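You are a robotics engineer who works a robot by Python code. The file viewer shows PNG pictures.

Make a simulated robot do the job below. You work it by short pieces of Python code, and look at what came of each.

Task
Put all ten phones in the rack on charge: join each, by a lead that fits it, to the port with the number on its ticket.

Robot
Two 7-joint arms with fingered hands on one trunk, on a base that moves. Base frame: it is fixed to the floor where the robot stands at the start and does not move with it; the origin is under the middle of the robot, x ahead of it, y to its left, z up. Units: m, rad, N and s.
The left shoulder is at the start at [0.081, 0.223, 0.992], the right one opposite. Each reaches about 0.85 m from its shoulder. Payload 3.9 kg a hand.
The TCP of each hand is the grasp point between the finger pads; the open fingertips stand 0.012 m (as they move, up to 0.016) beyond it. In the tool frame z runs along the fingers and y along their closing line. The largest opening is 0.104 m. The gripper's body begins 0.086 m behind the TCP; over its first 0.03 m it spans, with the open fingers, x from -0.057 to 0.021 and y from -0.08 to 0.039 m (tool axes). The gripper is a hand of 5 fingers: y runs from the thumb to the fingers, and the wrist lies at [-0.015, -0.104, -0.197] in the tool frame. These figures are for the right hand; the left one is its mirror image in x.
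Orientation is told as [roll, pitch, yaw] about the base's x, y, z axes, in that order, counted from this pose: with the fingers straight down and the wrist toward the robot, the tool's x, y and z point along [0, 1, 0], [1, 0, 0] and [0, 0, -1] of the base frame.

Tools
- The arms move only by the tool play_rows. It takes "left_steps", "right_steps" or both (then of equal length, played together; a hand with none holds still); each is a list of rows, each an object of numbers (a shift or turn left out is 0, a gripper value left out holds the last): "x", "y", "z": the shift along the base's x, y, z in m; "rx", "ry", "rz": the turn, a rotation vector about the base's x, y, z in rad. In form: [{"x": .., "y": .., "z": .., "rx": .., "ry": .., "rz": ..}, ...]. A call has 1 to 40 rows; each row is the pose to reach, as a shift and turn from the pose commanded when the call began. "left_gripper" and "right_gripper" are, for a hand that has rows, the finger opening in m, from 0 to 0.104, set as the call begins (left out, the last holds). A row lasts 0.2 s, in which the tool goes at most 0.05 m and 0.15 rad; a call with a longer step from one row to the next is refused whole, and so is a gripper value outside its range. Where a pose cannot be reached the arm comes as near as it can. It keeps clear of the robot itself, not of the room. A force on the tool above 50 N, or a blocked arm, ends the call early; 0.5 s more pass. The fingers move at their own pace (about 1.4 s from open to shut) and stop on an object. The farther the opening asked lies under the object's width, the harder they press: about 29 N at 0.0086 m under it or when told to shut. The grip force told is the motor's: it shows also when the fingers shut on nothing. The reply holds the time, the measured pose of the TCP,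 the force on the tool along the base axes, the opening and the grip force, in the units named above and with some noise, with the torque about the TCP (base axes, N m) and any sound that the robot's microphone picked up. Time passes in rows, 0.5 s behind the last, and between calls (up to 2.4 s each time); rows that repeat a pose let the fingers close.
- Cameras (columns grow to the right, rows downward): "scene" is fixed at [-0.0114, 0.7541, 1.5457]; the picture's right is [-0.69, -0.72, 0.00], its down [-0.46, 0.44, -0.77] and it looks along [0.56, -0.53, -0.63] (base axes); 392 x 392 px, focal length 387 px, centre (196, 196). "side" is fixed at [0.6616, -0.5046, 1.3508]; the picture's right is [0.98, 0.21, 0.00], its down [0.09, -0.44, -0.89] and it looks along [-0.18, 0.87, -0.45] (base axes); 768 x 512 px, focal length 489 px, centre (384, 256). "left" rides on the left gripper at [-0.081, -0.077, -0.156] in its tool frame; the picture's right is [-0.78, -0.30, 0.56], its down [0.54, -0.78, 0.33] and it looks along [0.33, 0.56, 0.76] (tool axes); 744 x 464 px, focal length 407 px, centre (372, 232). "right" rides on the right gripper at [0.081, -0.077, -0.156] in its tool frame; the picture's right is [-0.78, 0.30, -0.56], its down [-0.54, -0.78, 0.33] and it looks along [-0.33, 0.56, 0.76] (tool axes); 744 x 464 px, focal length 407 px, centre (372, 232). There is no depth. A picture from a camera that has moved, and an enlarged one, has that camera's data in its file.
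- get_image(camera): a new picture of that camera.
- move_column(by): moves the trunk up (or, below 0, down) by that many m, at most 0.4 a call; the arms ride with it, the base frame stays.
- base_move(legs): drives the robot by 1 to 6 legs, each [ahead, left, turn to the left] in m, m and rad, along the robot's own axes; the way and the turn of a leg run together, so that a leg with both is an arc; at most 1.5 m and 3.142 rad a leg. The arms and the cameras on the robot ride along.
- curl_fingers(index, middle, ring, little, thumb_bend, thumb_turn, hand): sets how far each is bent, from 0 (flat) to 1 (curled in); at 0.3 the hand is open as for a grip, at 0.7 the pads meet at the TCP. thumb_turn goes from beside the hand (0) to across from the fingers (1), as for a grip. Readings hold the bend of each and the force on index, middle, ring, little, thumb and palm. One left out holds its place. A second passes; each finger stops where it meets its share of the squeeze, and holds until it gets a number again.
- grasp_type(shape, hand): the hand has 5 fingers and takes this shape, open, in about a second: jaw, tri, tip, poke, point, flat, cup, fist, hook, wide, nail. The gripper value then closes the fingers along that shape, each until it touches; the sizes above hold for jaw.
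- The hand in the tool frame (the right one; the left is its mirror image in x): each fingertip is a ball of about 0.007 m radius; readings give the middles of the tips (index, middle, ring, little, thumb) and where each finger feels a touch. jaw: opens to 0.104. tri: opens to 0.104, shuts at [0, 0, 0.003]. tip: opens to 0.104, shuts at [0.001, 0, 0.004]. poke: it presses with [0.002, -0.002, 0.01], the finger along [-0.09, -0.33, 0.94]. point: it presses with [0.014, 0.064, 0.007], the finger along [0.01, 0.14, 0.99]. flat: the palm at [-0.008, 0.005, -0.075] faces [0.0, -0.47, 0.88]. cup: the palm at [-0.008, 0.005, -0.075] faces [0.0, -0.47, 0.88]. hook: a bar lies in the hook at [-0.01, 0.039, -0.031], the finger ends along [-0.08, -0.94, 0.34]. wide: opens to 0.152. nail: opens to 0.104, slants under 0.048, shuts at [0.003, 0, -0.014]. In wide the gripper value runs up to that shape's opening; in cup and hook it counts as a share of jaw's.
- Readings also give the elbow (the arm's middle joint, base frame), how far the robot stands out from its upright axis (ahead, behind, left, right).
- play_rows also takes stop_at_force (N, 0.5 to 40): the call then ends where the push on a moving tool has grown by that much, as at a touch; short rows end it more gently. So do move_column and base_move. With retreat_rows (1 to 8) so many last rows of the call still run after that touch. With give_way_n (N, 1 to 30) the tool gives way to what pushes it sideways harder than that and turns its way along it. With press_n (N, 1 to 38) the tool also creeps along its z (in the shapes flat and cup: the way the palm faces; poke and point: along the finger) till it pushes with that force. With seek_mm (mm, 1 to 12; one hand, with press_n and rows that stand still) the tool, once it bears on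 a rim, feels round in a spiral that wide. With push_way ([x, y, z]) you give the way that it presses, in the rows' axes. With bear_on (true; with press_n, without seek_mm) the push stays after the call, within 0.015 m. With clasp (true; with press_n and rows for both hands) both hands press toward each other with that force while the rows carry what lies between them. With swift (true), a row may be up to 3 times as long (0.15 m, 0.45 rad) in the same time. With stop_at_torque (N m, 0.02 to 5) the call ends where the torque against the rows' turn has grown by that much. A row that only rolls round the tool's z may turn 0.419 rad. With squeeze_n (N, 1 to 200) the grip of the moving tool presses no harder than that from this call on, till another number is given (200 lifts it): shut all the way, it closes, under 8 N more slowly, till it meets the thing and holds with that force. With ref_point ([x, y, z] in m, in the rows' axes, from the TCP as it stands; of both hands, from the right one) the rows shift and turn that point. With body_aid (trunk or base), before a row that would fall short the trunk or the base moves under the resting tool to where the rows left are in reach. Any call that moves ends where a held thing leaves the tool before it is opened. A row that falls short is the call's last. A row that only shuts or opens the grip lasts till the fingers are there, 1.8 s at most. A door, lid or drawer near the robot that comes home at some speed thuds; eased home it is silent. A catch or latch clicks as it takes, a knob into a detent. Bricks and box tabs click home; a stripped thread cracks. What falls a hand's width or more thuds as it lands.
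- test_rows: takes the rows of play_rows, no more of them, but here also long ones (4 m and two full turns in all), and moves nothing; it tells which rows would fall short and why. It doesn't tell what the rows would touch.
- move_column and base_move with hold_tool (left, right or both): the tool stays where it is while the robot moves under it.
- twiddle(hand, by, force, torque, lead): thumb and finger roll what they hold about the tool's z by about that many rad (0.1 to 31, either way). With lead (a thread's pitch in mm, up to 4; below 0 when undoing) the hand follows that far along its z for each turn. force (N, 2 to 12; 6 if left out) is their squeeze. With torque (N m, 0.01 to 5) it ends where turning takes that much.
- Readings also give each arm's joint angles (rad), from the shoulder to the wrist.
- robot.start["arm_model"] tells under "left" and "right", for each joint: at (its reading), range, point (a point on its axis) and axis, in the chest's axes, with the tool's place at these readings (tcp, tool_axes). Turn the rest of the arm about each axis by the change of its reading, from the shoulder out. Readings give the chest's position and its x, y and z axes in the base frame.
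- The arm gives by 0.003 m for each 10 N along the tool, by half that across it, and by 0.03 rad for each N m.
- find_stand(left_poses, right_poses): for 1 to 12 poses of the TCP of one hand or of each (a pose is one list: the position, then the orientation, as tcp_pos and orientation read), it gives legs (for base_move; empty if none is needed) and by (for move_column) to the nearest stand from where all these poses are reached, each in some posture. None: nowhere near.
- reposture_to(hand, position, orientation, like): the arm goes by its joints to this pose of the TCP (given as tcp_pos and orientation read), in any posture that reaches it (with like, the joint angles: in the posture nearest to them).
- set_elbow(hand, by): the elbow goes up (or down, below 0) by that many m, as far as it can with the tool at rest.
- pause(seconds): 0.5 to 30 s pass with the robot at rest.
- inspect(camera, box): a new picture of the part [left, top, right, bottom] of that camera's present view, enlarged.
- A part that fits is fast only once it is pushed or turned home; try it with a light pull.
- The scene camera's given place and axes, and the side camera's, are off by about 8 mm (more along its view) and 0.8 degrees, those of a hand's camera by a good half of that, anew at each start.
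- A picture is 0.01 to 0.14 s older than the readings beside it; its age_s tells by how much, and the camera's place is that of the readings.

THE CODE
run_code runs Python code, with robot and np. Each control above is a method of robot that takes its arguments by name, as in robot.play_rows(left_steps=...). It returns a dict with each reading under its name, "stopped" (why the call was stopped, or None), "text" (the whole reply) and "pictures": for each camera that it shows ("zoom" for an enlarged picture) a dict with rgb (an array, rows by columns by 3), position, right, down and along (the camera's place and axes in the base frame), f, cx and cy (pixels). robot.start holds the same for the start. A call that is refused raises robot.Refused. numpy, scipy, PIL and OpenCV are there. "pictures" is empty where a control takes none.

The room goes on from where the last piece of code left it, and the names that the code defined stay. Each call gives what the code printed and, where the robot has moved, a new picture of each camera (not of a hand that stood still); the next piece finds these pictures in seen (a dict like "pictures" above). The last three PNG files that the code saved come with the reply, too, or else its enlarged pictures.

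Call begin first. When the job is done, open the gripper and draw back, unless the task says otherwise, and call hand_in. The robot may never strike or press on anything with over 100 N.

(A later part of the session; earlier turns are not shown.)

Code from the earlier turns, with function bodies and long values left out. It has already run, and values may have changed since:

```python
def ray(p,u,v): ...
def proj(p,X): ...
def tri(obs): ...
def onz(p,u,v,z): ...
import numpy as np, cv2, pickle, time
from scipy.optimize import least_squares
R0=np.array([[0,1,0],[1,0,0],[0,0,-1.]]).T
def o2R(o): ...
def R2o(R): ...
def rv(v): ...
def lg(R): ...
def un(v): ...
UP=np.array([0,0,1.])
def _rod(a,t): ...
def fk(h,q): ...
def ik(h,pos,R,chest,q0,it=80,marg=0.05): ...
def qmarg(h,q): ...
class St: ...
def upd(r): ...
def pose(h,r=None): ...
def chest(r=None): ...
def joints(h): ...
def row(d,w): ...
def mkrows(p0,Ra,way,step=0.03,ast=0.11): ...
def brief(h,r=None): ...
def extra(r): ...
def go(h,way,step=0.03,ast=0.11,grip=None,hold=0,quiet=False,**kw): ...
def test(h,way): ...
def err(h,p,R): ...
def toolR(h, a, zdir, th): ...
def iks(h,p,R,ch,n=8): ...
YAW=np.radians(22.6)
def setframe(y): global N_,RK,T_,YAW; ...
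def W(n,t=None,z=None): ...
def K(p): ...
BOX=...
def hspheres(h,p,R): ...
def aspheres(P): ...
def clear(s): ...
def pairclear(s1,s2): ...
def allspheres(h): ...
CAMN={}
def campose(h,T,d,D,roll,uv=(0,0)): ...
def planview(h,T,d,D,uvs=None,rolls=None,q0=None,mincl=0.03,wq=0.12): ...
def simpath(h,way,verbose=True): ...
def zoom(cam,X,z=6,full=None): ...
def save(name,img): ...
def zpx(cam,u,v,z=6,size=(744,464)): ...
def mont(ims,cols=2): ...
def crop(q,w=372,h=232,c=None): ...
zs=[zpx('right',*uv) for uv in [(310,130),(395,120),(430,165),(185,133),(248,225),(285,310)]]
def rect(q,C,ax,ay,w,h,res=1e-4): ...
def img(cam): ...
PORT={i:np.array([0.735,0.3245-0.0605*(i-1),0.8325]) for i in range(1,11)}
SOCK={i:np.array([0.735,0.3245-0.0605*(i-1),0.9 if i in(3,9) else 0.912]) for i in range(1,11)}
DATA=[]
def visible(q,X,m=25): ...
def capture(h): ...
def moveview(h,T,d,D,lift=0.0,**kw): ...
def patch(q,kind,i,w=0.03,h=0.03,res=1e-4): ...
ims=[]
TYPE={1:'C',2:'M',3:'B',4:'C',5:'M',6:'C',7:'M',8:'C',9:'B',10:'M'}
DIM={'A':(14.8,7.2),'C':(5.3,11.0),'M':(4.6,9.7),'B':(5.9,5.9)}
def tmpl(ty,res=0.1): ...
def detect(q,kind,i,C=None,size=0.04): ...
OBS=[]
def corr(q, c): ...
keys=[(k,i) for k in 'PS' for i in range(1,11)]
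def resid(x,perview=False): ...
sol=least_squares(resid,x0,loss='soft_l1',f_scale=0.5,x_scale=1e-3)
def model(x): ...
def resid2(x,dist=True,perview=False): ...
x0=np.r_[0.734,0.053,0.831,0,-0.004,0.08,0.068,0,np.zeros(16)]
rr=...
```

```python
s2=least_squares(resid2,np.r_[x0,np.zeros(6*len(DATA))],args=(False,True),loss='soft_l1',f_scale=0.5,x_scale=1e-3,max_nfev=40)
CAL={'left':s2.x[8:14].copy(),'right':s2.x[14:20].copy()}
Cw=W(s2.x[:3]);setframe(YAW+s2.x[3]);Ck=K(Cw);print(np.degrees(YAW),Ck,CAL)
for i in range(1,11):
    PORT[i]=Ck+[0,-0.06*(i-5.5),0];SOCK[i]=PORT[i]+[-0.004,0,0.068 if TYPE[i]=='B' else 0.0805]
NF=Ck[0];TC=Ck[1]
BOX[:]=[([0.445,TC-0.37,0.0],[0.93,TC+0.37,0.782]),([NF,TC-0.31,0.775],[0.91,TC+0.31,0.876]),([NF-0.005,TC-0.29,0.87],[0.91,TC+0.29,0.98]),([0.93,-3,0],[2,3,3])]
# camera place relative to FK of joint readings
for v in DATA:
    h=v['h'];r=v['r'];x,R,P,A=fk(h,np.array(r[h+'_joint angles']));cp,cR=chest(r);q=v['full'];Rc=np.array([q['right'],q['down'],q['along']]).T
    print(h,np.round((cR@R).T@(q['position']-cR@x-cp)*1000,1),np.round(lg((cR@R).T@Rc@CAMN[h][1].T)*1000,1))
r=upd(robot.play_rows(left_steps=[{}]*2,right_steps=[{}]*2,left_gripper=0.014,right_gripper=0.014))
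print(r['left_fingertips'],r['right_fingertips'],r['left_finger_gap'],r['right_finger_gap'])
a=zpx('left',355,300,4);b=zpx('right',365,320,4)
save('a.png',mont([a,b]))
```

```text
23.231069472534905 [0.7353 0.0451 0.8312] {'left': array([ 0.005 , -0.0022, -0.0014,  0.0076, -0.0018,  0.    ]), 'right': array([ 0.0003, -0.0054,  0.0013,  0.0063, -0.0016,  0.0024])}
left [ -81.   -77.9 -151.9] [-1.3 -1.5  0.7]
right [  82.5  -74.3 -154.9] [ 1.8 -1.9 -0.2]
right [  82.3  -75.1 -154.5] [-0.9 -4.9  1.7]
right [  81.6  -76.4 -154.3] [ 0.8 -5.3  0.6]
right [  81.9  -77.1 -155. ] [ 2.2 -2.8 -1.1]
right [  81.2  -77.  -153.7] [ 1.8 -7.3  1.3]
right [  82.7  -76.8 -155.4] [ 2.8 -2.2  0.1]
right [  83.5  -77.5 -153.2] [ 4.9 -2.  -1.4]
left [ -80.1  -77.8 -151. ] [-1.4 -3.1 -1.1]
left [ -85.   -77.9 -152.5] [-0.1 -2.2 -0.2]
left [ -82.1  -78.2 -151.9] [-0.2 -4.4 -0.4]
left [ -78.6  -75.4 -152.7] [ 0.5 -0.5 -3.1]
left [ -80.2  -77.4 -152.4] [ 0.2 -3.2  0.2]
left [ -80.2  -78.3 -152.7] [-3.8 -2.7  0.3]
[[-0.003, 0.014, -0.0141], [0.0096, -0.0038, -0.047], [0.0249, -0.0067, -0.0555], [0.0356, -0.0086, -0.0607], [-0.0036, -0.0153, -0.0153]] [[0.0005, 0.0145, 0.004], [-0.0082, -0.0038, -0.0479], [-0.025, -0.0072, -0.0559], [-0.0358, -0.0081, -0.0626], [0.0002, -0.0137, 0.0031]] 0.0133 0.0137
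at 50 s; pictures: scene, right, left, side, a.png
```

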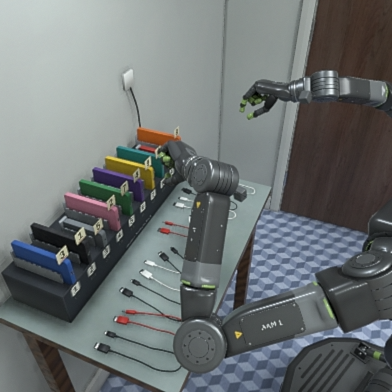

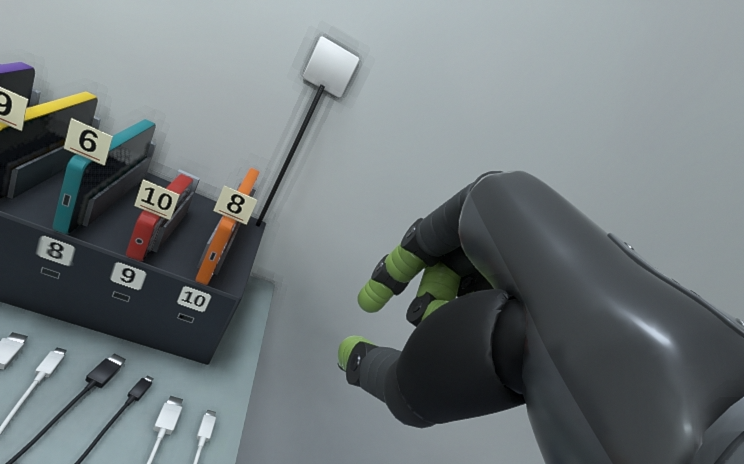

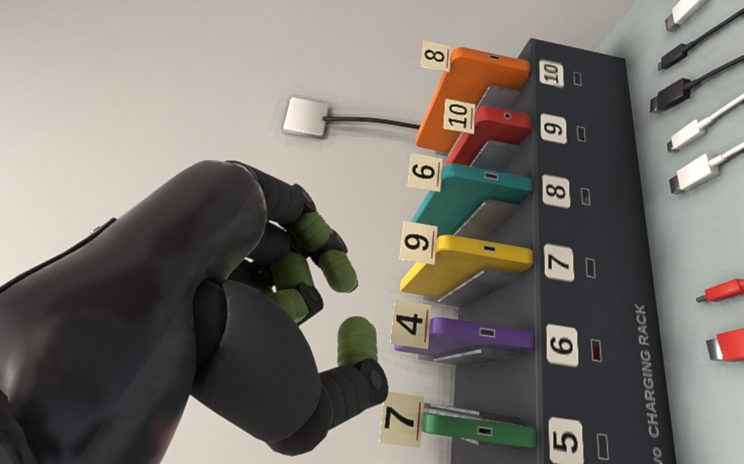

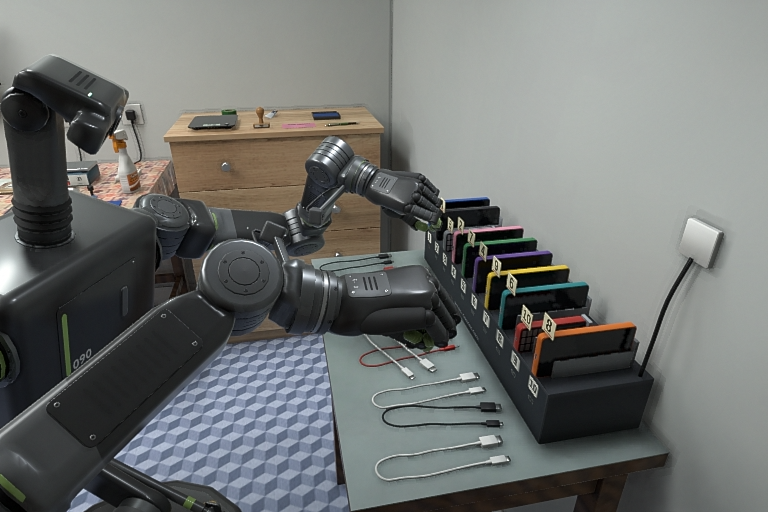

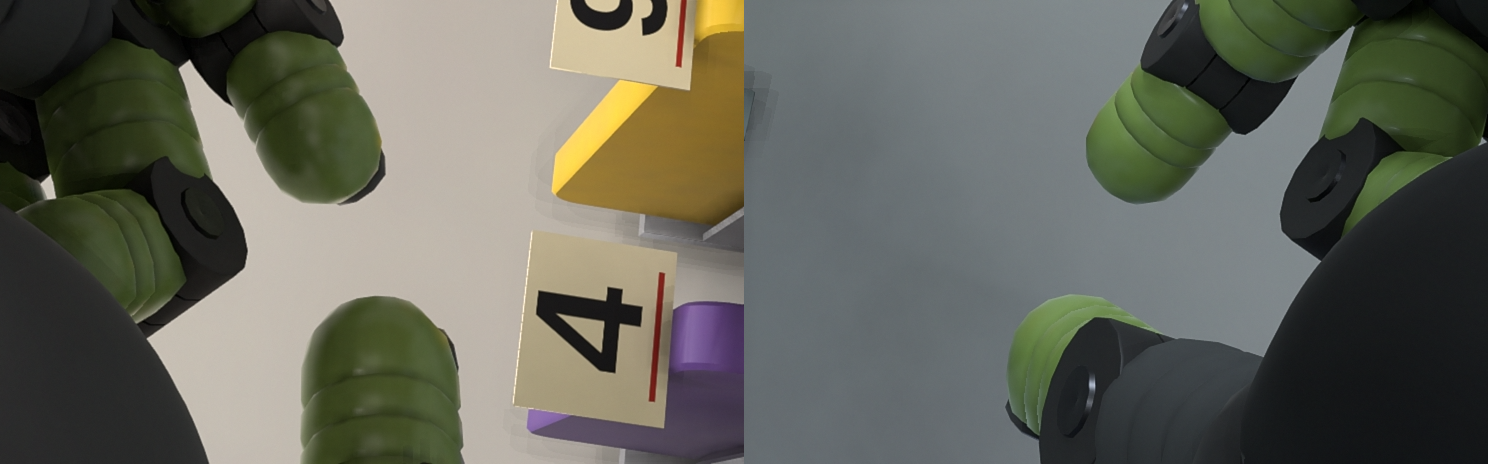

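```python
pL=np.array([0.48,0.33,1.03]);RL=R0.copy()
way=[(pL,RL)];res=simpath('left',way);print(test('left',way)[:100])
if res[:,0].max()<0.003 and res[:,2].min()>0.03: go('left',way,hold=1)
ok=moveview('right',pL+[0,0,0.015],np.array([0.25,1,-0.05]),0.27)
if ok:
    ims=[]
    F=img('right');a=zoom('right',pL+[0,0,0.02],z=4,full=F)
    ims.append(rect(corr(a,CAL['right']),pL+[0,0,0.02],np.array([1,0,0.]),-UP,0.09,0.06,1.2e-4))
    upd(robot.grasp_type(shape='tip',hand='left'));r=upd(robot.play_rows(left_steps=[{}]*2,left_gripper=0.014))
    a=zoom('right',pL+[0,0,0.01],z=4,full=F)
    ims.append(rect(corr(a,CAL['right']),pL+[0,0,0.02],np.array([1,0,0.]),-UP,0.09,0.06,1.2e-4))
    save('a.png',mont(ims))
```

```text
sim maxerr 0.000 minmarg 0.24 clear 0.075 other 0.246 [ 2.06  1.18 -1.03  1.91  1.48 -1.77  0.69]
every row is in reach
left fingertips at the last pose, as now bent (base frame): [[0.493, 0.324, 1.
right view (0, (-130, -70)) [ 0.9 -0.3  1.8] None
at 60 s; pictures: scene, right, left, side, a.png
```

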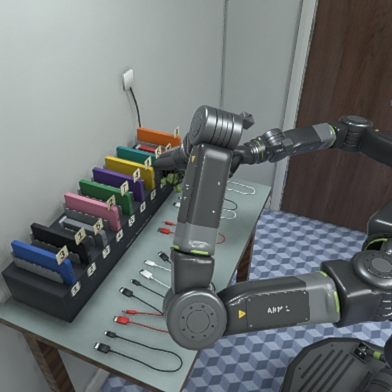

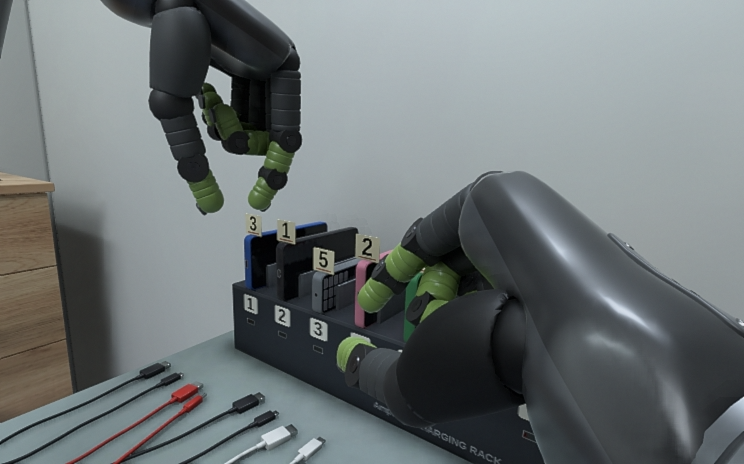

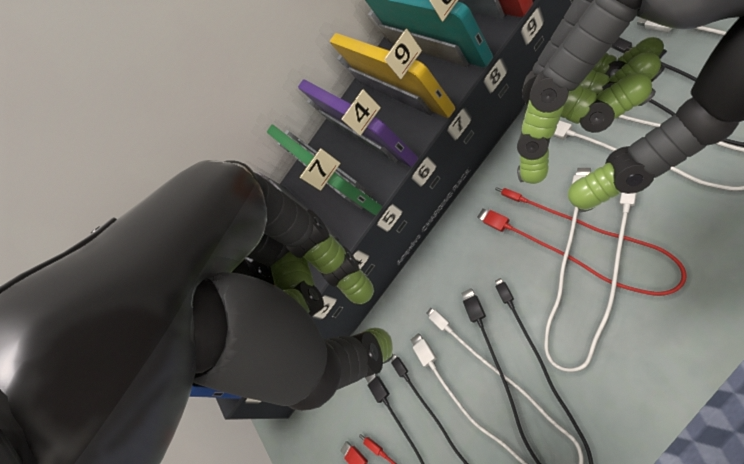

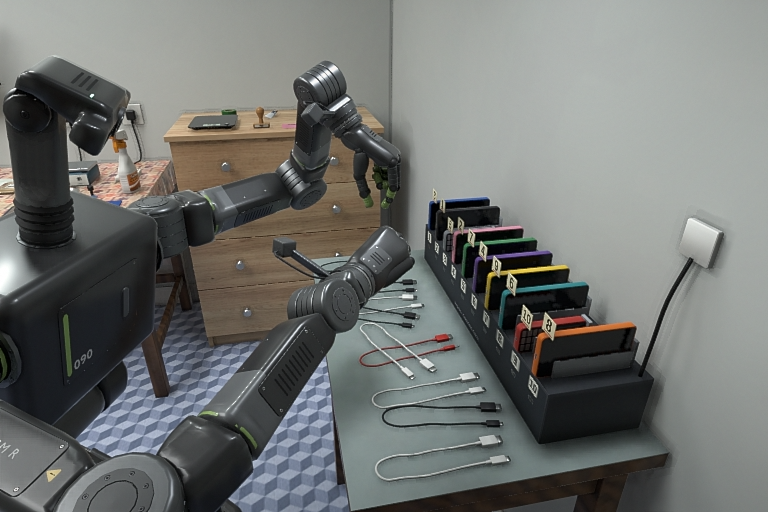

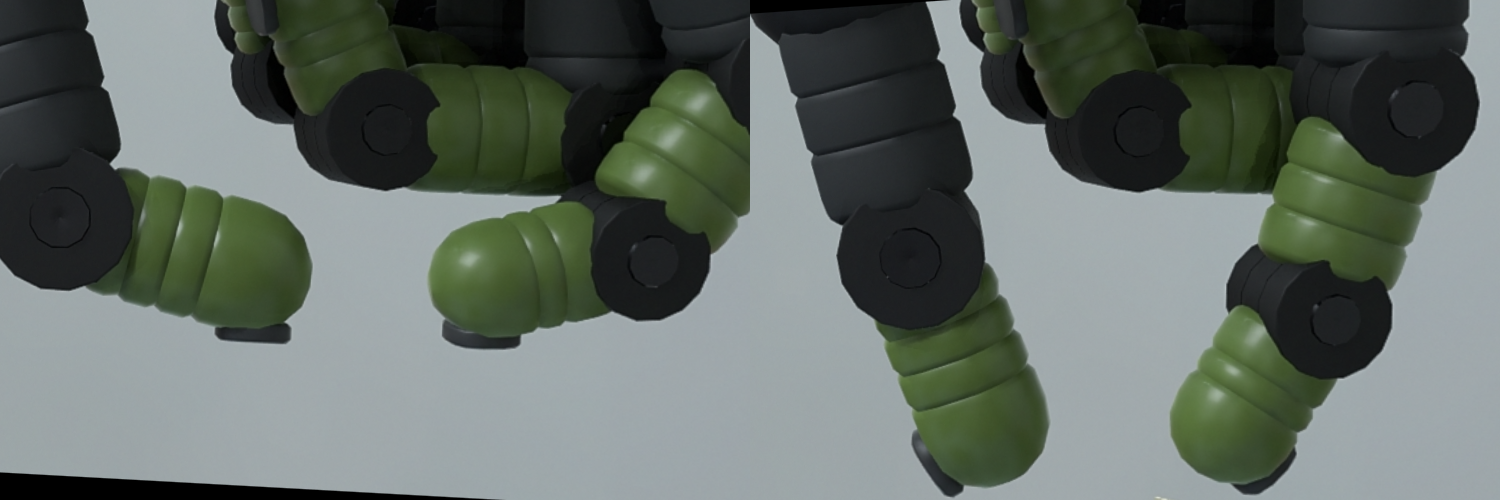

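```python
def cimg(cam):
    q=img(cam);return corr(q,CAL[cam])
def czoom(cam,X,z=6,full=None):
    return corr(zoom(cam,X,z,full or cimg(cam)),CAL[cam])
ZT=0.781
def topmap(q,z=None,res=5e-4):
    return rect(q,W(0.60,TC,z or ZT+0.004),-T_,-N_,0.80,0.34,res)
def map2K(u,v,res=5e-4): return np.array([0.60+0.17-v*res,TC+0.40-u*res])
moveview('right',W(0.63,-0.13,ZT),W(0.25,0.1,-1),0.40)
moveview('left',W(0.62,0.25,ZT),W(0.25,-0.1,-1),0.40)
upd(robot.pause(seconds=0.5))
L=cimg('left');Rr=cimg('right')
save('a.png',mont([topmap(L),topmap(Rr)],1))
```

```text
right view (20, (-180, 20)) [-0.8 -0.5 -0.5] None
left view (0, (180, 20)) [ 0.7 -1.3 -0.1] None
at 66 s; pictures: scene, right, left, side, a.png
```

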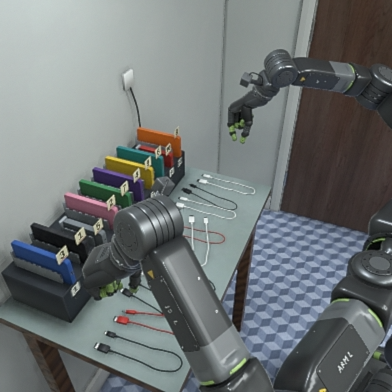

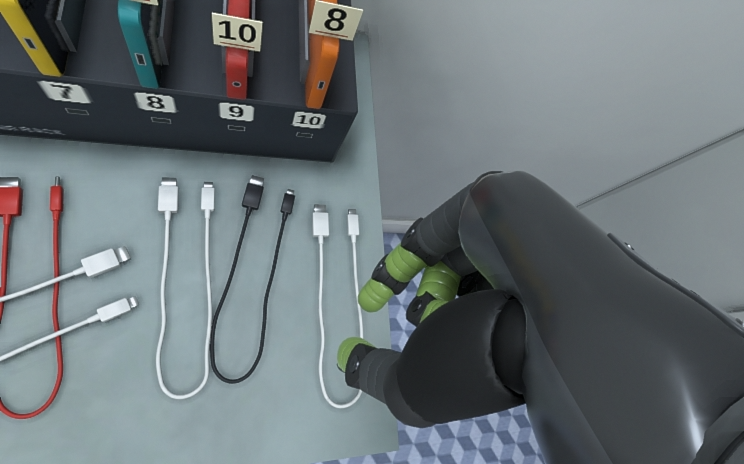

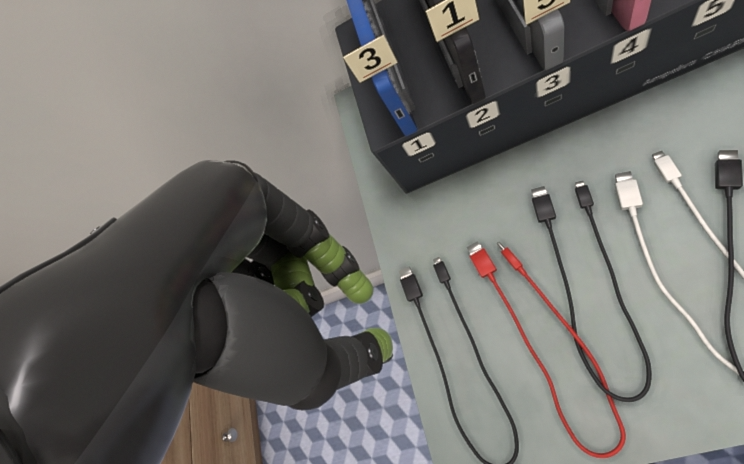

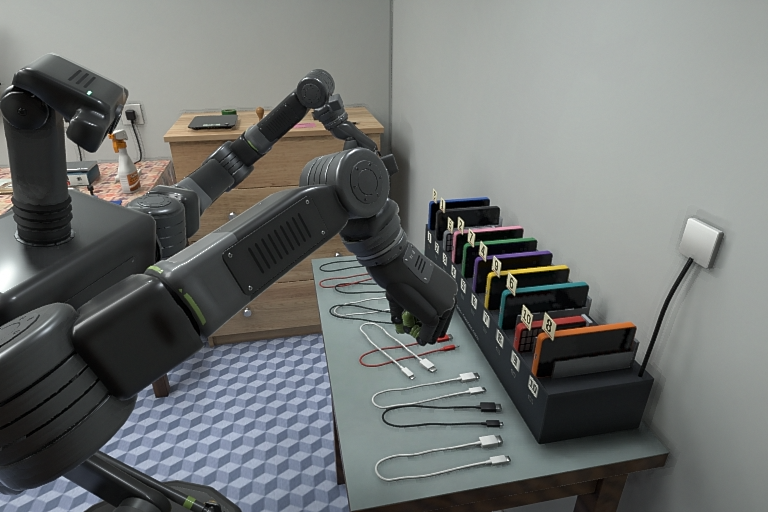

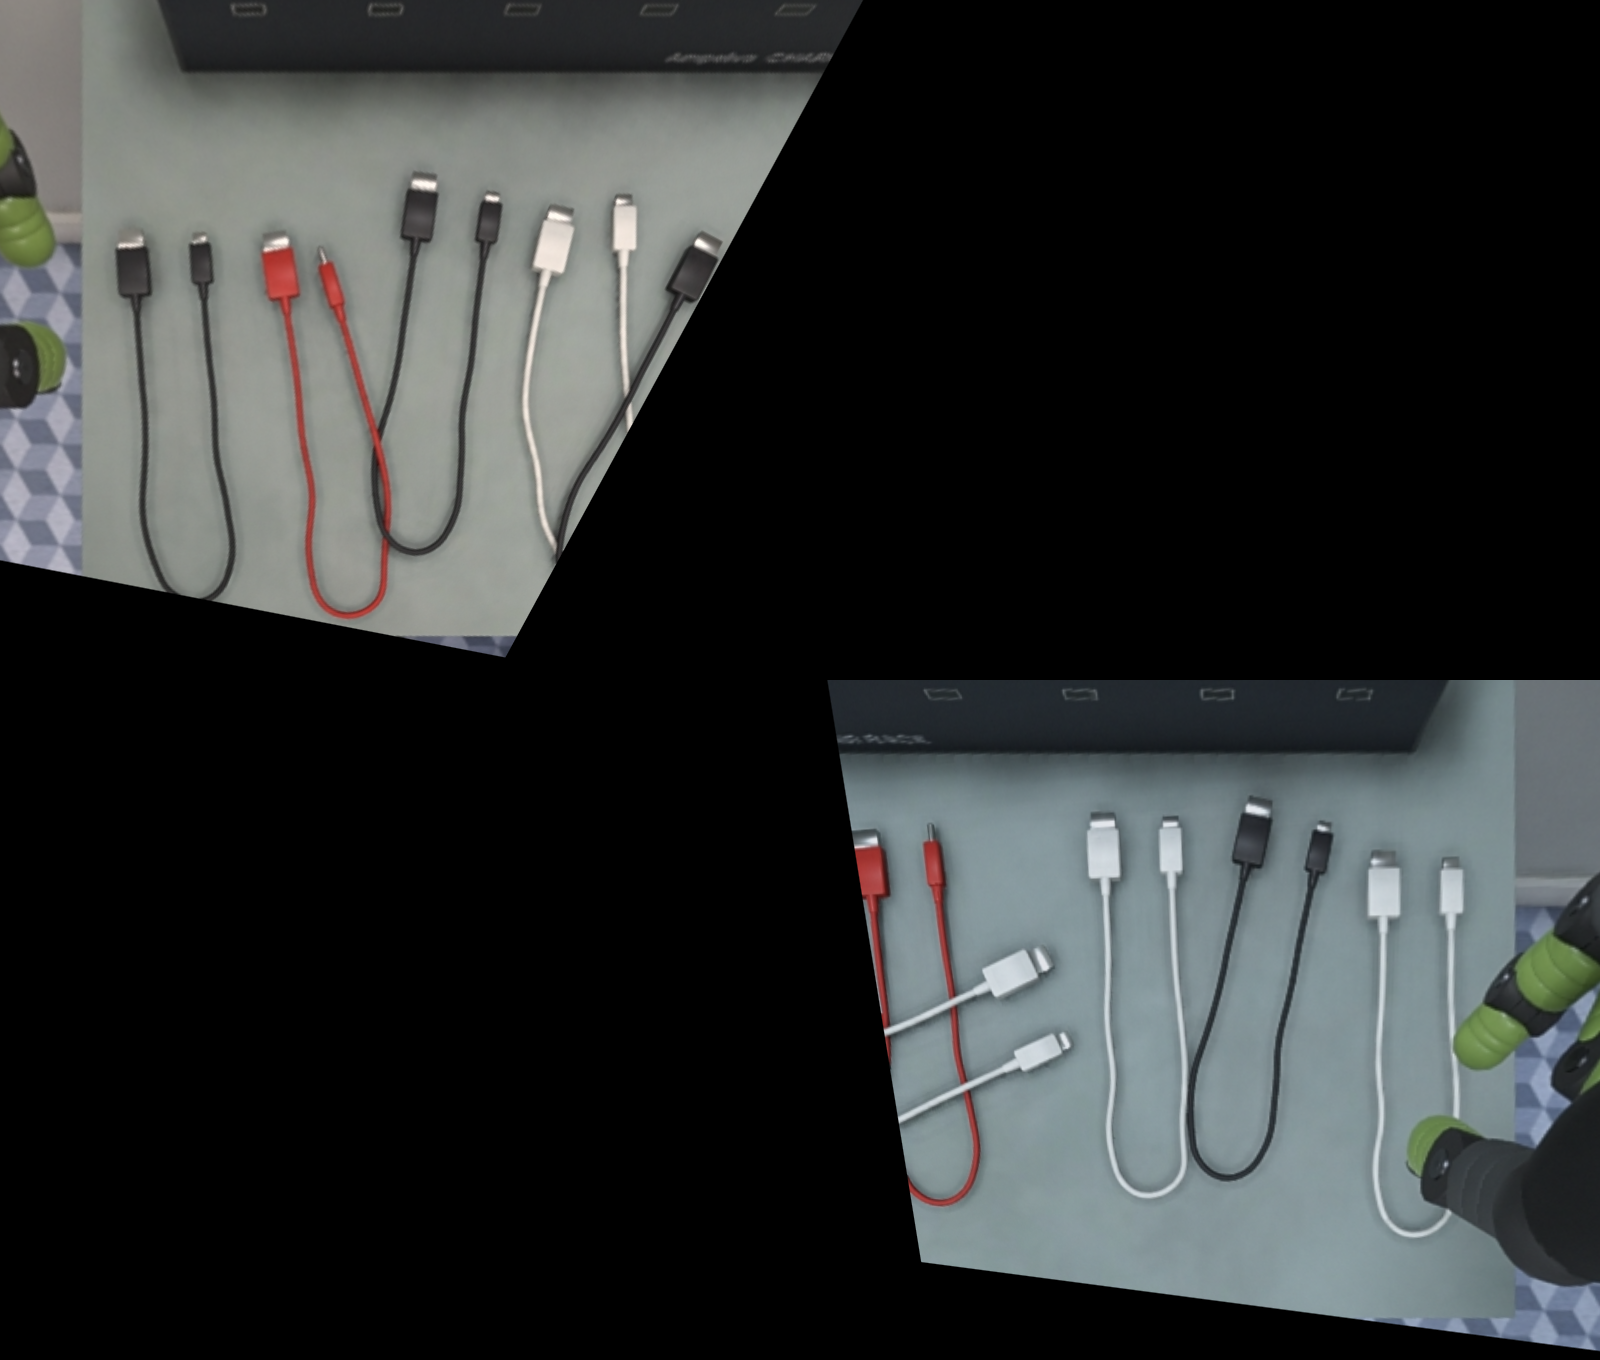

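```python
def mk(u,v,z=0.004): k=map2K(u,v);return W(k[0],k[1],ZT+z)
ims=[];ZZ={}
for nm,cam,F,u,v in [('A8','right',Rr,1104,168),('C8','right',Rr,1171,168),('M9','right',Rr,1320,168),('B7','right',Rr,933,178)]:
    q=czoom(cam,mk(u,v),full=F);ZZ[nm]=q;ims.append(rect(q,mk(u,v,0.007),-T_,-N_,0.03,0.05,8e-5))
save('a.png',mont(ims,4))
q=czoom('left',mk(385,480),full=L,z=5);q2=czoom('right',mk(950,340),full=Rr,z=4)
save('b.png',mont([q,q2]))
```

```text
at 66 s; pictures: a.png, b.png
```

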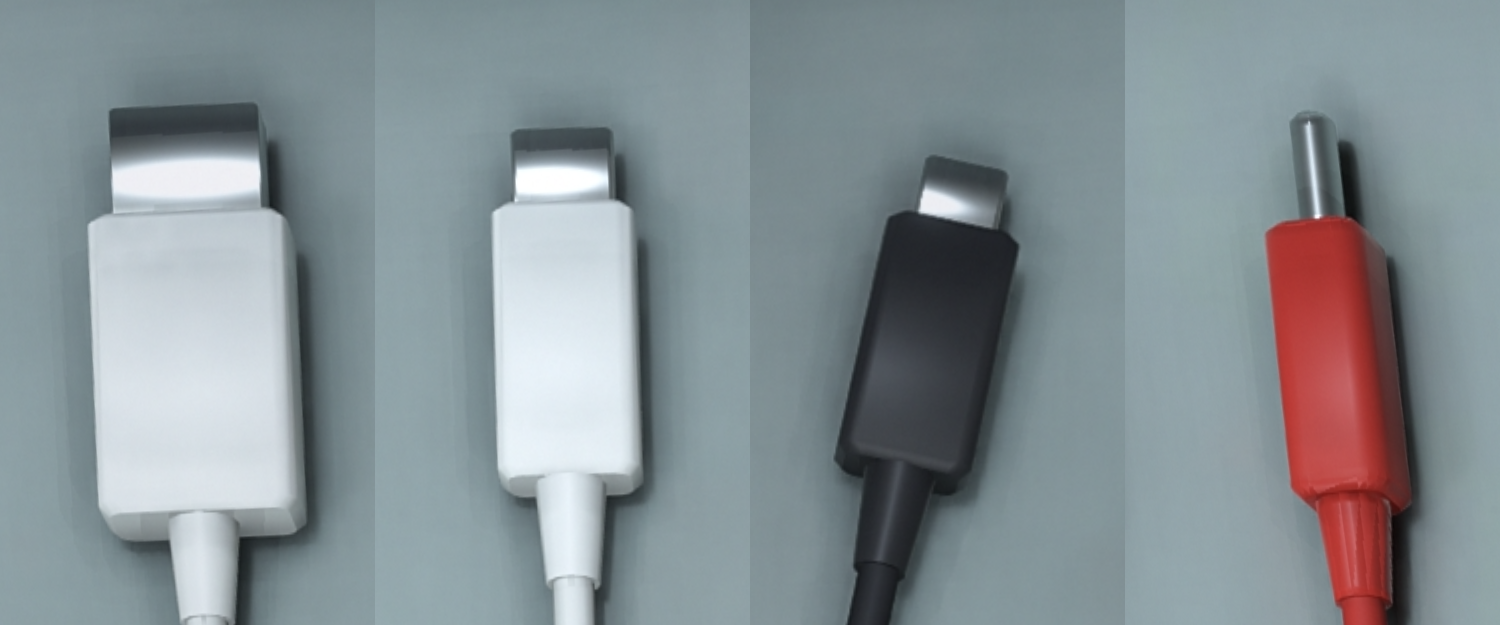

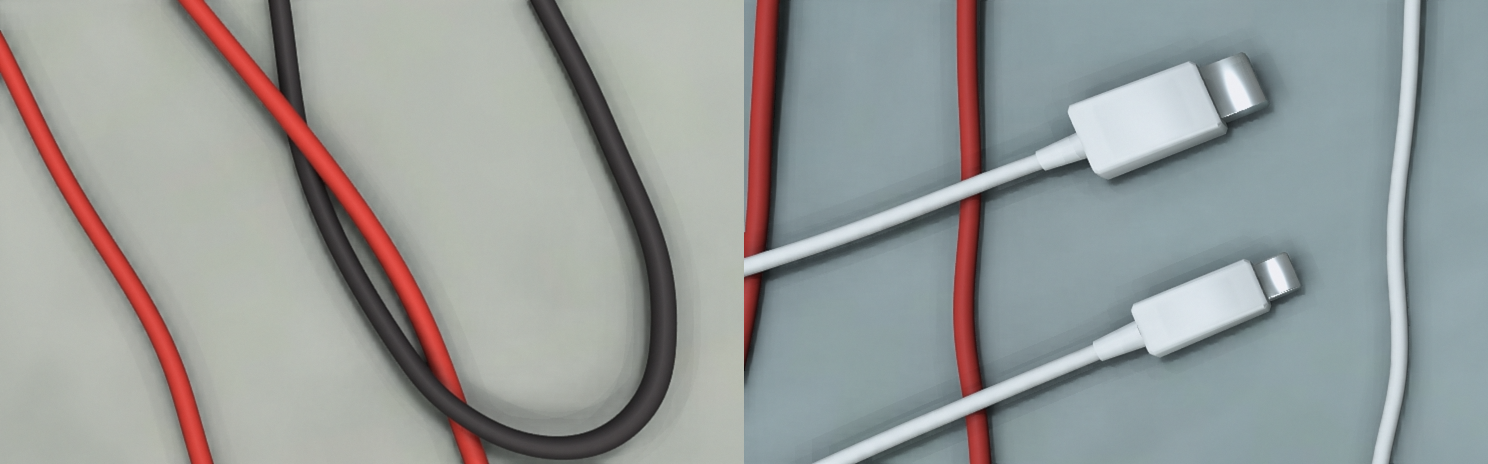

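```python
lib3=r'''
from scipy.spatial import ConvexHull
from scipy.ndimage import map_coordinates, gaussian_filter
# plug frame: origin at the middle of the body's front face, x out along the tongue, y wide, z thin. dims in mm: body L W H, tongue L W H, body rounding
PD={'A':[24,16,8,9,12,4.5,1.0],'C':[22,11.5,6.5,6.5,8.3,2.5,1.0],'M':[20,10.5,6.5,5.5,6.9,1.8,1.0],'B':[22,8,8,9,3.5,3.5,1.0]}
SG=np.array([[a,b,c] for a in(-1,1) for b in(-1,1) for c in(-1,1)],float)
def parts(ty,d=None):
    d=np.array(PD[ty] if d is None else d,float)*1e-3;r=d[6]
    body=SG*(d[:3]/2-r)+[-d[0]/2,0,0]
    if ty=='B':
        rr=d[4]/2;tg=np.array([[-0.002,0,0],[d[3]-rr,0,0]])
    else:
        rr=0.0003;tg=SG*(np.array([d[3]+0.002,d[4],d[5]])/2-rr)+[(d[3]-0.002)/2,0,0]
    rel=np.array([[-d[0]+0.001,0,0],[-d[0]-0.03,0,0]])
    return [(body,r),(tg,rr),(rel,0.0028)]
def _hull(uv):
    if len(uv)==2:return [0,1]
    return list(ConvexHull(uv).vertices)
def _sd(uv,rad,pts):
    h=uv[_hull(uv)];a=h;b=np.roll(h,-1,0);e=b-a;w=pts[:,None]-a[None]
    t=np.clip((w*e).sum(2)/(e*e).sum(1),0,1);dist=np.linalg.norm(w-t[...,None]*e,axis=2).min(1)
    ins=(e[None,:,0]*w[...,1]-e[None,:,1]*w[...,0]>0).all(1) if len(uv)>2 else np.zeros(len(pts),bool)
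    return np.where(ins,-dist,dist)-rad
def samples(q,ty,p,R,d=None,sp=5):
    PP=parts(ty,d);U=[];out=[]
    for V,r in PP:
        X=V@R.T+p;z=(X-q['position'])@q['along'];U.append((proj(q,X),r*q['f']/z.mean()))
    for k in(0,1):
        uv,rad=U[k];h=_hull(uv);S_=[]
        for i,j in zip(h,h[1:]+h[:1]):
            e=uv[j]-uv[i];L=np.linalg.norm(e)
            if L<3:continue
            nn=np.array([e[1],-e[0]])/L;m=max(1,int(L/sp))
            for s in (np.arange(m)+.5)/m:S_.append((k,i,j,s,nn[0],nn[1],*(uv[i]+s*e+nn*rad)))
        if ty=='B' and k==1:
            e=un(uv[1]-uv[0])
            for an in np.linspace(-1.0,1.0,7):
                nn=np.array([e[0]*np.cos(an)-e[1]*np.sin(an),e[0]*np.sin(an)+e[1]*np.cos(an)]);S_.append((k,1,1,0,nn[0],nn[1],*(uv[1]+nn*rad)))
        S_=np.array(S_)
        for k2 in range(3):
            if k2!=k and not(k==1 and k2==2):S_=S_[_sd(U[k2][0],U[k2][1],S_[:,6:8])>1.5]
        out.append(S_)
    return np.vstack(out)
def predict(q,ty,p,R,S_,d=None):
    PP=parts(ty,d);o=np.zeros(len(S_))
    for k in(0,1):
        m=S_[:,0]==k;V,r=PP[k];s=S_[m];X=(V[s[:,1].astype(int)]*(1-s[:,3:4])+V[s[:,2].astype(int)]*s[:,3:4])@R.T+p
        dd=X-q['position'];z=dd@q['along'];mm=np.c_[dd@q['right'],dd@q['down']]/z[:,None];mn=(mm*s[:,4:6]).sum(1)
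        o[m]=(proj(q,X)*s[:,4:6]).sum(1)+r*q['f']/z*np.sqrt(1+mn**2)
    return o
def prep(q):
    if 'sm' not in q:
        im=q['rgb'].astype(np.float32);q['sm']=gaussian_filter(np.sqrt(im+8)*20,(0.9,0.9,0))
        r,g,b=[im[...,i] for i in range(3)];gm=((g-b)>0.28*g+3)&(g>r*1.03)&(g>14)
        q['gm']=cv2.dilate(cv2.morphologyEx(gm.astype(np.uint8),cv2.MORPH_OPEN,np.ones((5,5),np.uint8)),np.ones((7,7),np.uint8))
    return q
def occl(q,S_):
    H,Wd=q['gm'].shape;u=S_[:,6];v=S_[:,7];ok=(u>3)&(u<Wd-4)&(v>3)&(v<H-4)
    ok[ok]&=q['gm'][v[ok].astype(int),u[ok].astype(int)]==0
    if 'mask' in q: ok[ok]&=q['mask'][v[ok].astype(int),u[ok].astype(int)]==0
    return ok
def profiles(q,S_,w):
    o=np.arange(-w-1,w+1.01,0.5);P=S_[:,None,6:8]+o[None,:,None]*S_[:,None,4:6]-0.5;tg=np.c_[-S_[:,5],S_[:,4]];pr=0
    for s in(-1.5,0,1.5):
        Q=P+s*tg[:,None];pr=pr+np.stack([map_coordinates(q['sm'][...,c],[Q[...,1],Q[...,0]],order=1,mode='nearest') for c in range(3)],-1)/3
    g=np.linalg.norm(pr[:,4:]-pr[:,:-4],axis=2)/2;return o[2:-2],g
def edges(q,S_,w):
    o,g=profiles(q,S_,w);pk=np.zeros_like(g,bool);pk[:,1:-1]=(g[:,1:-1]>=g[:,:-2])&(g[:,1:-1]>g[:,2:])
    sc=np.minimum(g,25)*pk*np.exp(-0.5*(o/(0.7*w))**2);j=np.clip(sc.argmax(1),1,len(o)-2);i=np.arange(len(j));a,b,c=g[i,j-1],g[i,j],g[i,j+1]
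    return o[j]+0.5*np.clip(0.5*(a-c)/(a-2*b+c-1e-9),-1,1),np.where(sc.max(1)>0,b,0)
def escore(qs,ty,p,R,d=None):
    t=0;n=0
    for q in qs:
        prep(q);S_=samples(q,ty,p,R,d);S_=S_[occl(q,S_)]
        if len(S_)==0:continue
        o,g=profiles(q,S_,1);t+=np.minimum(g.max(1),15).sum();n+=len(S_)
    return t/max(n,1)
def fitplug(qs,ty,p,R,prior=None,ws=(14,10,7,5,4,3,3),d=None,fitd=False):
    # prior(p,R)-> residual vector in sigmas
    p=np.array(p,float);R=np.array(R);d=np.array(PD[ty] if d is None else d,float);d0=d.copy()
    for w in ws:
        E=[]
        for q in qs:
            prep(q);S_=samples(q,ty,p,R,d);S_=S_[occl(q,S_)]
            if len(S_)==0:continue
            o,g=edges(q,S_,w);m=g>2.5;E.append((q,S_[m],(S_[m,6:8]*S_[m,4:6]).sum(1)+o[m],np.minimum(g[m]/10,1)))
        def f(x):
            p2=p+x[:3]*1e-3;R2=rv(x[3:6]*0.05)@R;d2=d+(x[6:13] if fitd else 0)
            r=[(predict(q,ty,p2,R2,S_,d2)-t)*wt for q,S_,t,wt in E]
            return np.concatenate(r),p2,R2,d2
        x=np.zeros(13 if fitd else 6);sc=max(0.8,w/5)
        for it in range(4):
            def full(x):
                r,p2,R2,d2=f(x);pr=[x[:6]*0.05]
                if prior is not None:pr.append(np.asarray(prior(p2,R2))*2.5)
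                if fitd:pr.append((d2-d0)/0.5)
                return r,np.concatenate(pr)
            r,pr=full(x);wt=1/np.sqrt(1+(r/sc)**2);J=[]
            for i in range(len(x)):
                y=x.copy();y[i]+=1e-3;r2,pr2=full(y);J.append(np.r_[(r2-r)*wt,pr2-pr]/1e-3)
            J=np.array(J).T;x=x-np.linalg.lstsq(J,np.r_[r*wt,pr],rcond=None)[0]
        r,p,R,d=f(x)
    return p,R,dict(d=d,n=len(r),inl=float((np.abs(r)<1).mean()),score=escore(qs,ty,p,R,d))
def overlay(q,ty,p,R,d=None,size=(500,400),extra=()):
    prep(q);im=q['rgb'].copy();S_=samples(q,ty,p,R,d,sp=9);ok=occl(q,S_)
    for s,k in zip(S_,ok):cv2.circle(im,(int((s[6]-.5)*16),int((s[7]-.5)*16)),18,(255,255,0) if k else (0,160,255),-1,cv2.LINE_AA,4)
    for X in extra:
        u,v=proj(q,X);cv2.drawMarker(im,(int(u),int(v)),(255,0,255),cv2.MARKER_CROSS,14,1)
    c=proj(q,p-R[:,0]*0.007);return crop(dict(rgb=im),min(size[0],im.shape[1]),min(size[1],im.shape[0]),c.astype(int))
def flatR(yaw):
    a=N_*np.cos(yaw)+T_*np.sin(yaw);return np.array([a,np.cross(UP,a),UP]).T
def tableprior(ty,sz=0.3e-3,sa=0.02):
    return lambda p,R:[(p[2]-ZT-PD[ty][2]*5e-4)/sz,R[2,0]/sa,R[2,1]/sa]
def coarse(q,ty,p,R,rad=0.004,st=0.001,angs=(-12,-8,-4,0,4,8,12),axes=None):
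    prep(q)
    if 'gx' not in q:
        s=gaussian_filter(q['sm'],(2,2,0));q['gx']=np.gradient(s,axis=1);q['gy']=np.gradient(s,axis=0)
    best=[];H,Wd=q['gm'].shape;z=(p-q['position'])@q['along'];m=int(rad*q['f']/z);g=np.arange(-m,m+1,2);DU,DV=[a.ravel() for a in np.meshgrid(g,g)]
    for Rr_ in (axes if axes is not None else [rv(R[:,2]*np.radians(a))@R for a in angs]):
        c=p-R[:,0]*0.008;p1=c+Rr_[:,0]*0.008;S_=samples(q,ty,p1,Rr_,sp=8)
        u=np.clip((S_[None,:,6]+DU[:,None]).astype(int),0,Wd-1);v=np.clip((S_[None,:,7]+DV[:,None]).astype(int),0,H-1)
        e=np.linalg.norm(q['gx'][v,u]*S_[None,:,4,None]+q['gy'][v,u]*S_[None,:,5,None],axis=2);ok=q['gm'][v,u]==0
        if 'mask' in q:ok&=q['mask'][v,u]==0
        s=(np.minimum(e,8)*ok).sum(1)/(ok.sum(1)+0.25*len(S_));j=s.argmax()
        best.append((s[j],p1+(q['right']*DU[j]+q['down']*DV[j])*z/q['f'],Rr_))
    return sorted(best,key=lambda b:-b[0])
def toz(q,p,z):
    o=q['position'];return o+(p-o)*(z-o[2])/(p[2]-o[2])
def fittable(q,ty,c,yaw,rad=0.006,angs=(-15,-10,-5,0,5,10,15),**kw):
    R=flatR(np.radians(yaw));z=ZT+PD[ty][2]*5e-4;p=np.array([c[0],c[1],z])+R[:,0]*PD[ty][0]*5e-4;res=[]
    for s,p1,R1 in coarse(q,ty,p,R,rad,angs=angs)[:2]:
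        res.append(fitplug([q],ty,toz(q,p1,z),R1,tableprior(ty),ws=(8,6,4,3,3),**kw))
    return max(res,key=lambda r:r[2]['score'])
def desc(ty,p,R):
    c=K(p-R[:,0]*PD[ty][0]*5e-4);a=K(R[:,0]);return 'centre %s yaw %.1f pitch %.1f roll %.1f'%(c,np.degrees(np.arctan2(a[1],a[0])),np.degrees(np.arcsin(a[2])),np.degrees(np.arctan2(R[2,1],R[2,2])))
'''
open('lib3.py','w').write(lib3);exec(lib3)
ims=[];FT={}
for nm,(u,v,yaw) in {'A8':(1104,174,0),'C8':(1171,171,0),'M9':(1320,170,-10),'B7':(933,182,5)}.items():
    p,R,inf=fittable(ZZ[nm],nm[0],mk(u,v),yaw,fitd=True);FT[nm]=(p,R);print(nm,desc(nm[0],p,R),inf);ims.append(overlay(ZZ[nm],nm[0],p,R,inf['d'],(372,400)))
for nm,q in [('A8',zs[3]),('C8',zs[3]),('M9',zs[4])]:
    q=corr(q,CAL['right']);p,R=FT[nm];s,p1,R1=coarse(q,nm[0],p,R,0.003,angs=(0,))[0];print((p1-p)*1000)
    p,R,inf=fitplug([q],nm[0],p1,R1,lambda a,b:np.r_[(a-p1)/1e-3,lg(b@R1.T)/0.005],fitd=True,ws=(8,6,4,3,3));print(nm,desc(nm[0],p,R),inf);ims.append(overlay(q,nm[0],p,R,inf['d'],(372,400)))
save('a.png',mont(ims,4))
```

```text
A8 centre [ 0.682  -0.1073  0.785 ] yaw 2.3 pitch -0.0 roll -0.0 {'d': array([23.9554, 15.8197,  7.9162,  8.9785, 11.9771,  4.584 ,  1.0675]), 'n': 103, 'inl': 1.0, 'score': np.float32(14.830947)}
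C8 centre [ 0.6844 -0.1405  0.7843] yaw 1.3 pitch -0.0 roll -0.0 {'d': array([21.9199, 11.2893,  6.5094,  6.5168,  8.1476,  2.4979,  1.0715]), 'n': 76, 'inl': 0.9342105263157895, 'score': np.float32(14.955109)}
M9 centre [ 0.6841 -0.2145  0.7843] yaw -12.4 pitch -0.0 roll 0.0 {'d': array([19.9442, 10.8066,  6.4889,  5.542 ,  6.7395,  1.8124,  1.0674]), 'n': 61, 'inl': 0.9508196721311475, 'score': np.float32(14.921611)}
B7 centre [ 0.6775 -0.0228  0.785 ] yaw 5.5 pitch 0.1 roll -0.0 {'d': array([21.8856,  8.1657,  7.882 ,  9.4959,  2.337 ,  3.5   ,  1.0261]), 'n': 87, 'inl': 0.9540229885057471, 'score': np.float32(14.171381)}
[ 0.3382 -0.7314  0.5994]
A8 centre [ 0.6821 -0.1082  0.7857] yaw 2.3 pitch 0.0 roll -0.0 {'d': array([24.2764, 15.8605,  7.3961,  8.5234, 11.8875,  4.5365,  1.1982]), 'n': 123, 'inl': 0.983739837398374, 'score': np.float32(14.094225)}
[ 0.316  -0.613   0.5666]
C8 centre [ 0.6844 -0.1412  0.7848] yaw 1.4 pitch -0.0 roll -0.0 {'d': array([21.8894, 11.3826,  6.3009,  6.3029,  8.1582,  2.4141,  1.185 ]), 'n': 80, 'inl': 1.0, 'score': np.float32(14.991247)}
[ 0.2611 -0.337   0.4838]
M9 centre [ 0.6842 -0.2147  0.7847] yaw -12.4 pitch -0.0 roll 0.0 {'d': array([19.8332, 10.6193,  6.2356,  5.3544,  6.7528,  1.7229,  1.2012]), 'n': 65, 'inl': 0.8153846153846154, 'score': np.float32(14.441337)}
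at 66 s; pictures: a.png
```

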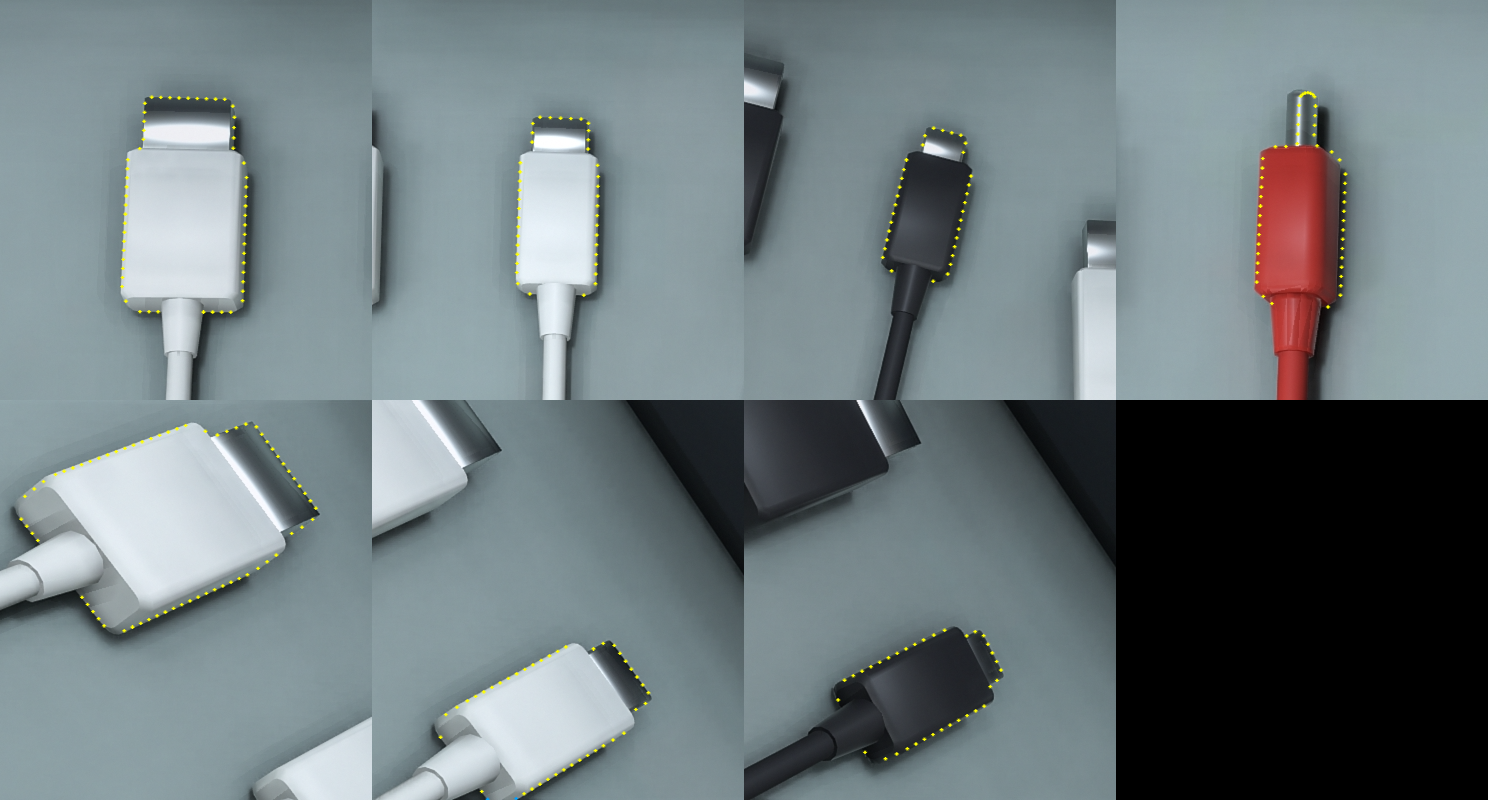

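```python
PD['M']=[20,10.8,6.5,5.5,6.85,1.8,1.1];PD['A'][6]=1.1;PD['C'][6]=1.1;PD['B']=[22,7.5,7.5,9.5,3.5,3.5,1.1]
Mx=np.diag([-1,1,1.])
Rm=(CAMN['right'][1]+Mx@CAMN['left'][1]@Mx)/2
Rn=np.array([[-0.7771,0.2969,-0.5550],[-0.5346,-0.7768,0.3328],[-0.3324,0.5553,0.7624]]).T
print(Rm);U,s,Vt=np.linalg.svd(Rm);Rm=U@Vt
CAMN['right']=(np.array([0.081,-0.077,-0.156]),Rm);CAMN['left']=(np.array([-0.081,-0.077,-0.156]),Mx@Rm@Mx)
print(CAMN['left'][1])
def cam_in_tool(h):
    c,Rc=CAMN[h];return c+Rc@CAL[h][:3],Rc@rv(CAL[h][3:])
def tpose(q,h=None):
    h=h or q['cam'];c,Rc=cam_in_tool(h);R=np.array([q['right'],q['down'],q['along']]).T@Rc.T;return q['position']-R@c,R
q=czoom('left',mk(133,270),full=L)
pA,RA,inf=fittable(q,'A',mk(133,270),2);print(desc('A',pA,RA),inf)
save('a.png',overlay(q,'A',pA,RA))
for th in (30,):
    R=toolR('left',RA[:,0],-UP,th)
    for nm,p,R in [('pick',pA+UP*0.005,R),('port',W(PORT[1]),toolR('left',N_,-UP,th)),('phone',W(SOCK[2]),toolR('left',N_,-T_,th))]:
        o=iks('left',p,R,chest(),10);print(nm,[(round(a,2),np.round(q,1).tolist(),np.round(K(P[3]),2).tolist()) for a,q,P in o[:4]])
print(joints('left'))
R=toolR('left',RA[:,0],-UP,30);way=[(pA+UP*0.2,R),(pA+UP*0.04,R)]
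simpath('left',way);print(test('left',way))
```

```text
[[-0.7766 -0.5349 -0.3329]
 [ 0.2967 -0.7767  0.5557]
 [-0.5558  0.3327  0.7618]]
[[-0.7766  0.5349  0.3329]
 [-0.2967 -0.7767  0.5557]
 [ 0.5558  0.3327  0.7618]]
centre [0.6339 0.378  0.785 ] yaw 4.4 pitch -0.1 roll 0.5 {'d': array([24. , 16. ,  8. ,  9. , 12. ,  4.5,  1.1]), 'n': 90, 'inl': 0.7222222222222222, 'score': np.float32(13.344581)}
pick [(np.float64(0.36), [1.0, -0.0, 0.9, 1.9, -0.9, -1.5, 0.9], [0.39, 0.08, 0.77]), (np.float64(0.32), [1.2, 1.6, -1.1, 1.9, -2.4, 1.7, -0.5], [0.32, 0.46, 0.99]), (np.float64(0.31), [2.4, -0.0, 2.3, 1.9, -0.7, -0.1, -0.6], [0.43, 0.07, 1.15])]
port [(np.float64(0.45), [1.1, 0.1, 0.6, 1.6, -0.9, -1.6, 1.1], [0.42, 0.1, 0.8]), (np.float64(0.31), [-0.5, 2.1, 0.5, 1.6, 1.1, -1.4, 2.7], [0.4, 0.38, 1.1]), (np.float64(0.3), [-0.4, 2.3, 0.2, 1.6, -1.9, 1.2, -0.4], [0.4, 0.34, 1.15]), (np.float64(0.29), [1.3, -0.1, 0.9, 1.6, 2.0, 1.3, -2.2], [0.42, 0.04, 0.85])]
phone [(np.float64(0.89), [0.8, 1.5, -0.4, 1.3, -0.9, 1.1, -1.0], [0.32, 0.46, 0.98]), (np.float64(0.43), [-0.2, 1.6, 0.4, 1.3, 2.4, -1.0, 2.1], [0.32, 0.46, 1.02]), (np.float64(0.37), [2.4, 0.4, 2.1, 1.3, 1.6, 1.6, -2.2], [0.46, 0.19, 1.14]), (np.float64(0.21), [2.2, 0.3, 1.9, 1.3, -1.3, -1.8, 1.0], [0.47, 0.17, 1.1])]
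[ 1.672  1.693 -0.744  1.738  1.524 -1.737  0.618]
sim maxerr 0.000 minmarg 0.36 clear 0.032 other 0.356 [ 0.11  1.71  0.02  1.93  0.88 -1.65  2.63]
every row is in reach
left fingertips at the last pose, as now bent (base frame): [[0.44, 0.618, 0.822], [0.418, 0.586, 0.861], [0.404, 0.575, 0.86], [0.393, 0.568, 0.861], [0.452, 0.592, 0.822]]
at 66 s; pictures: scene, side, a.png
```

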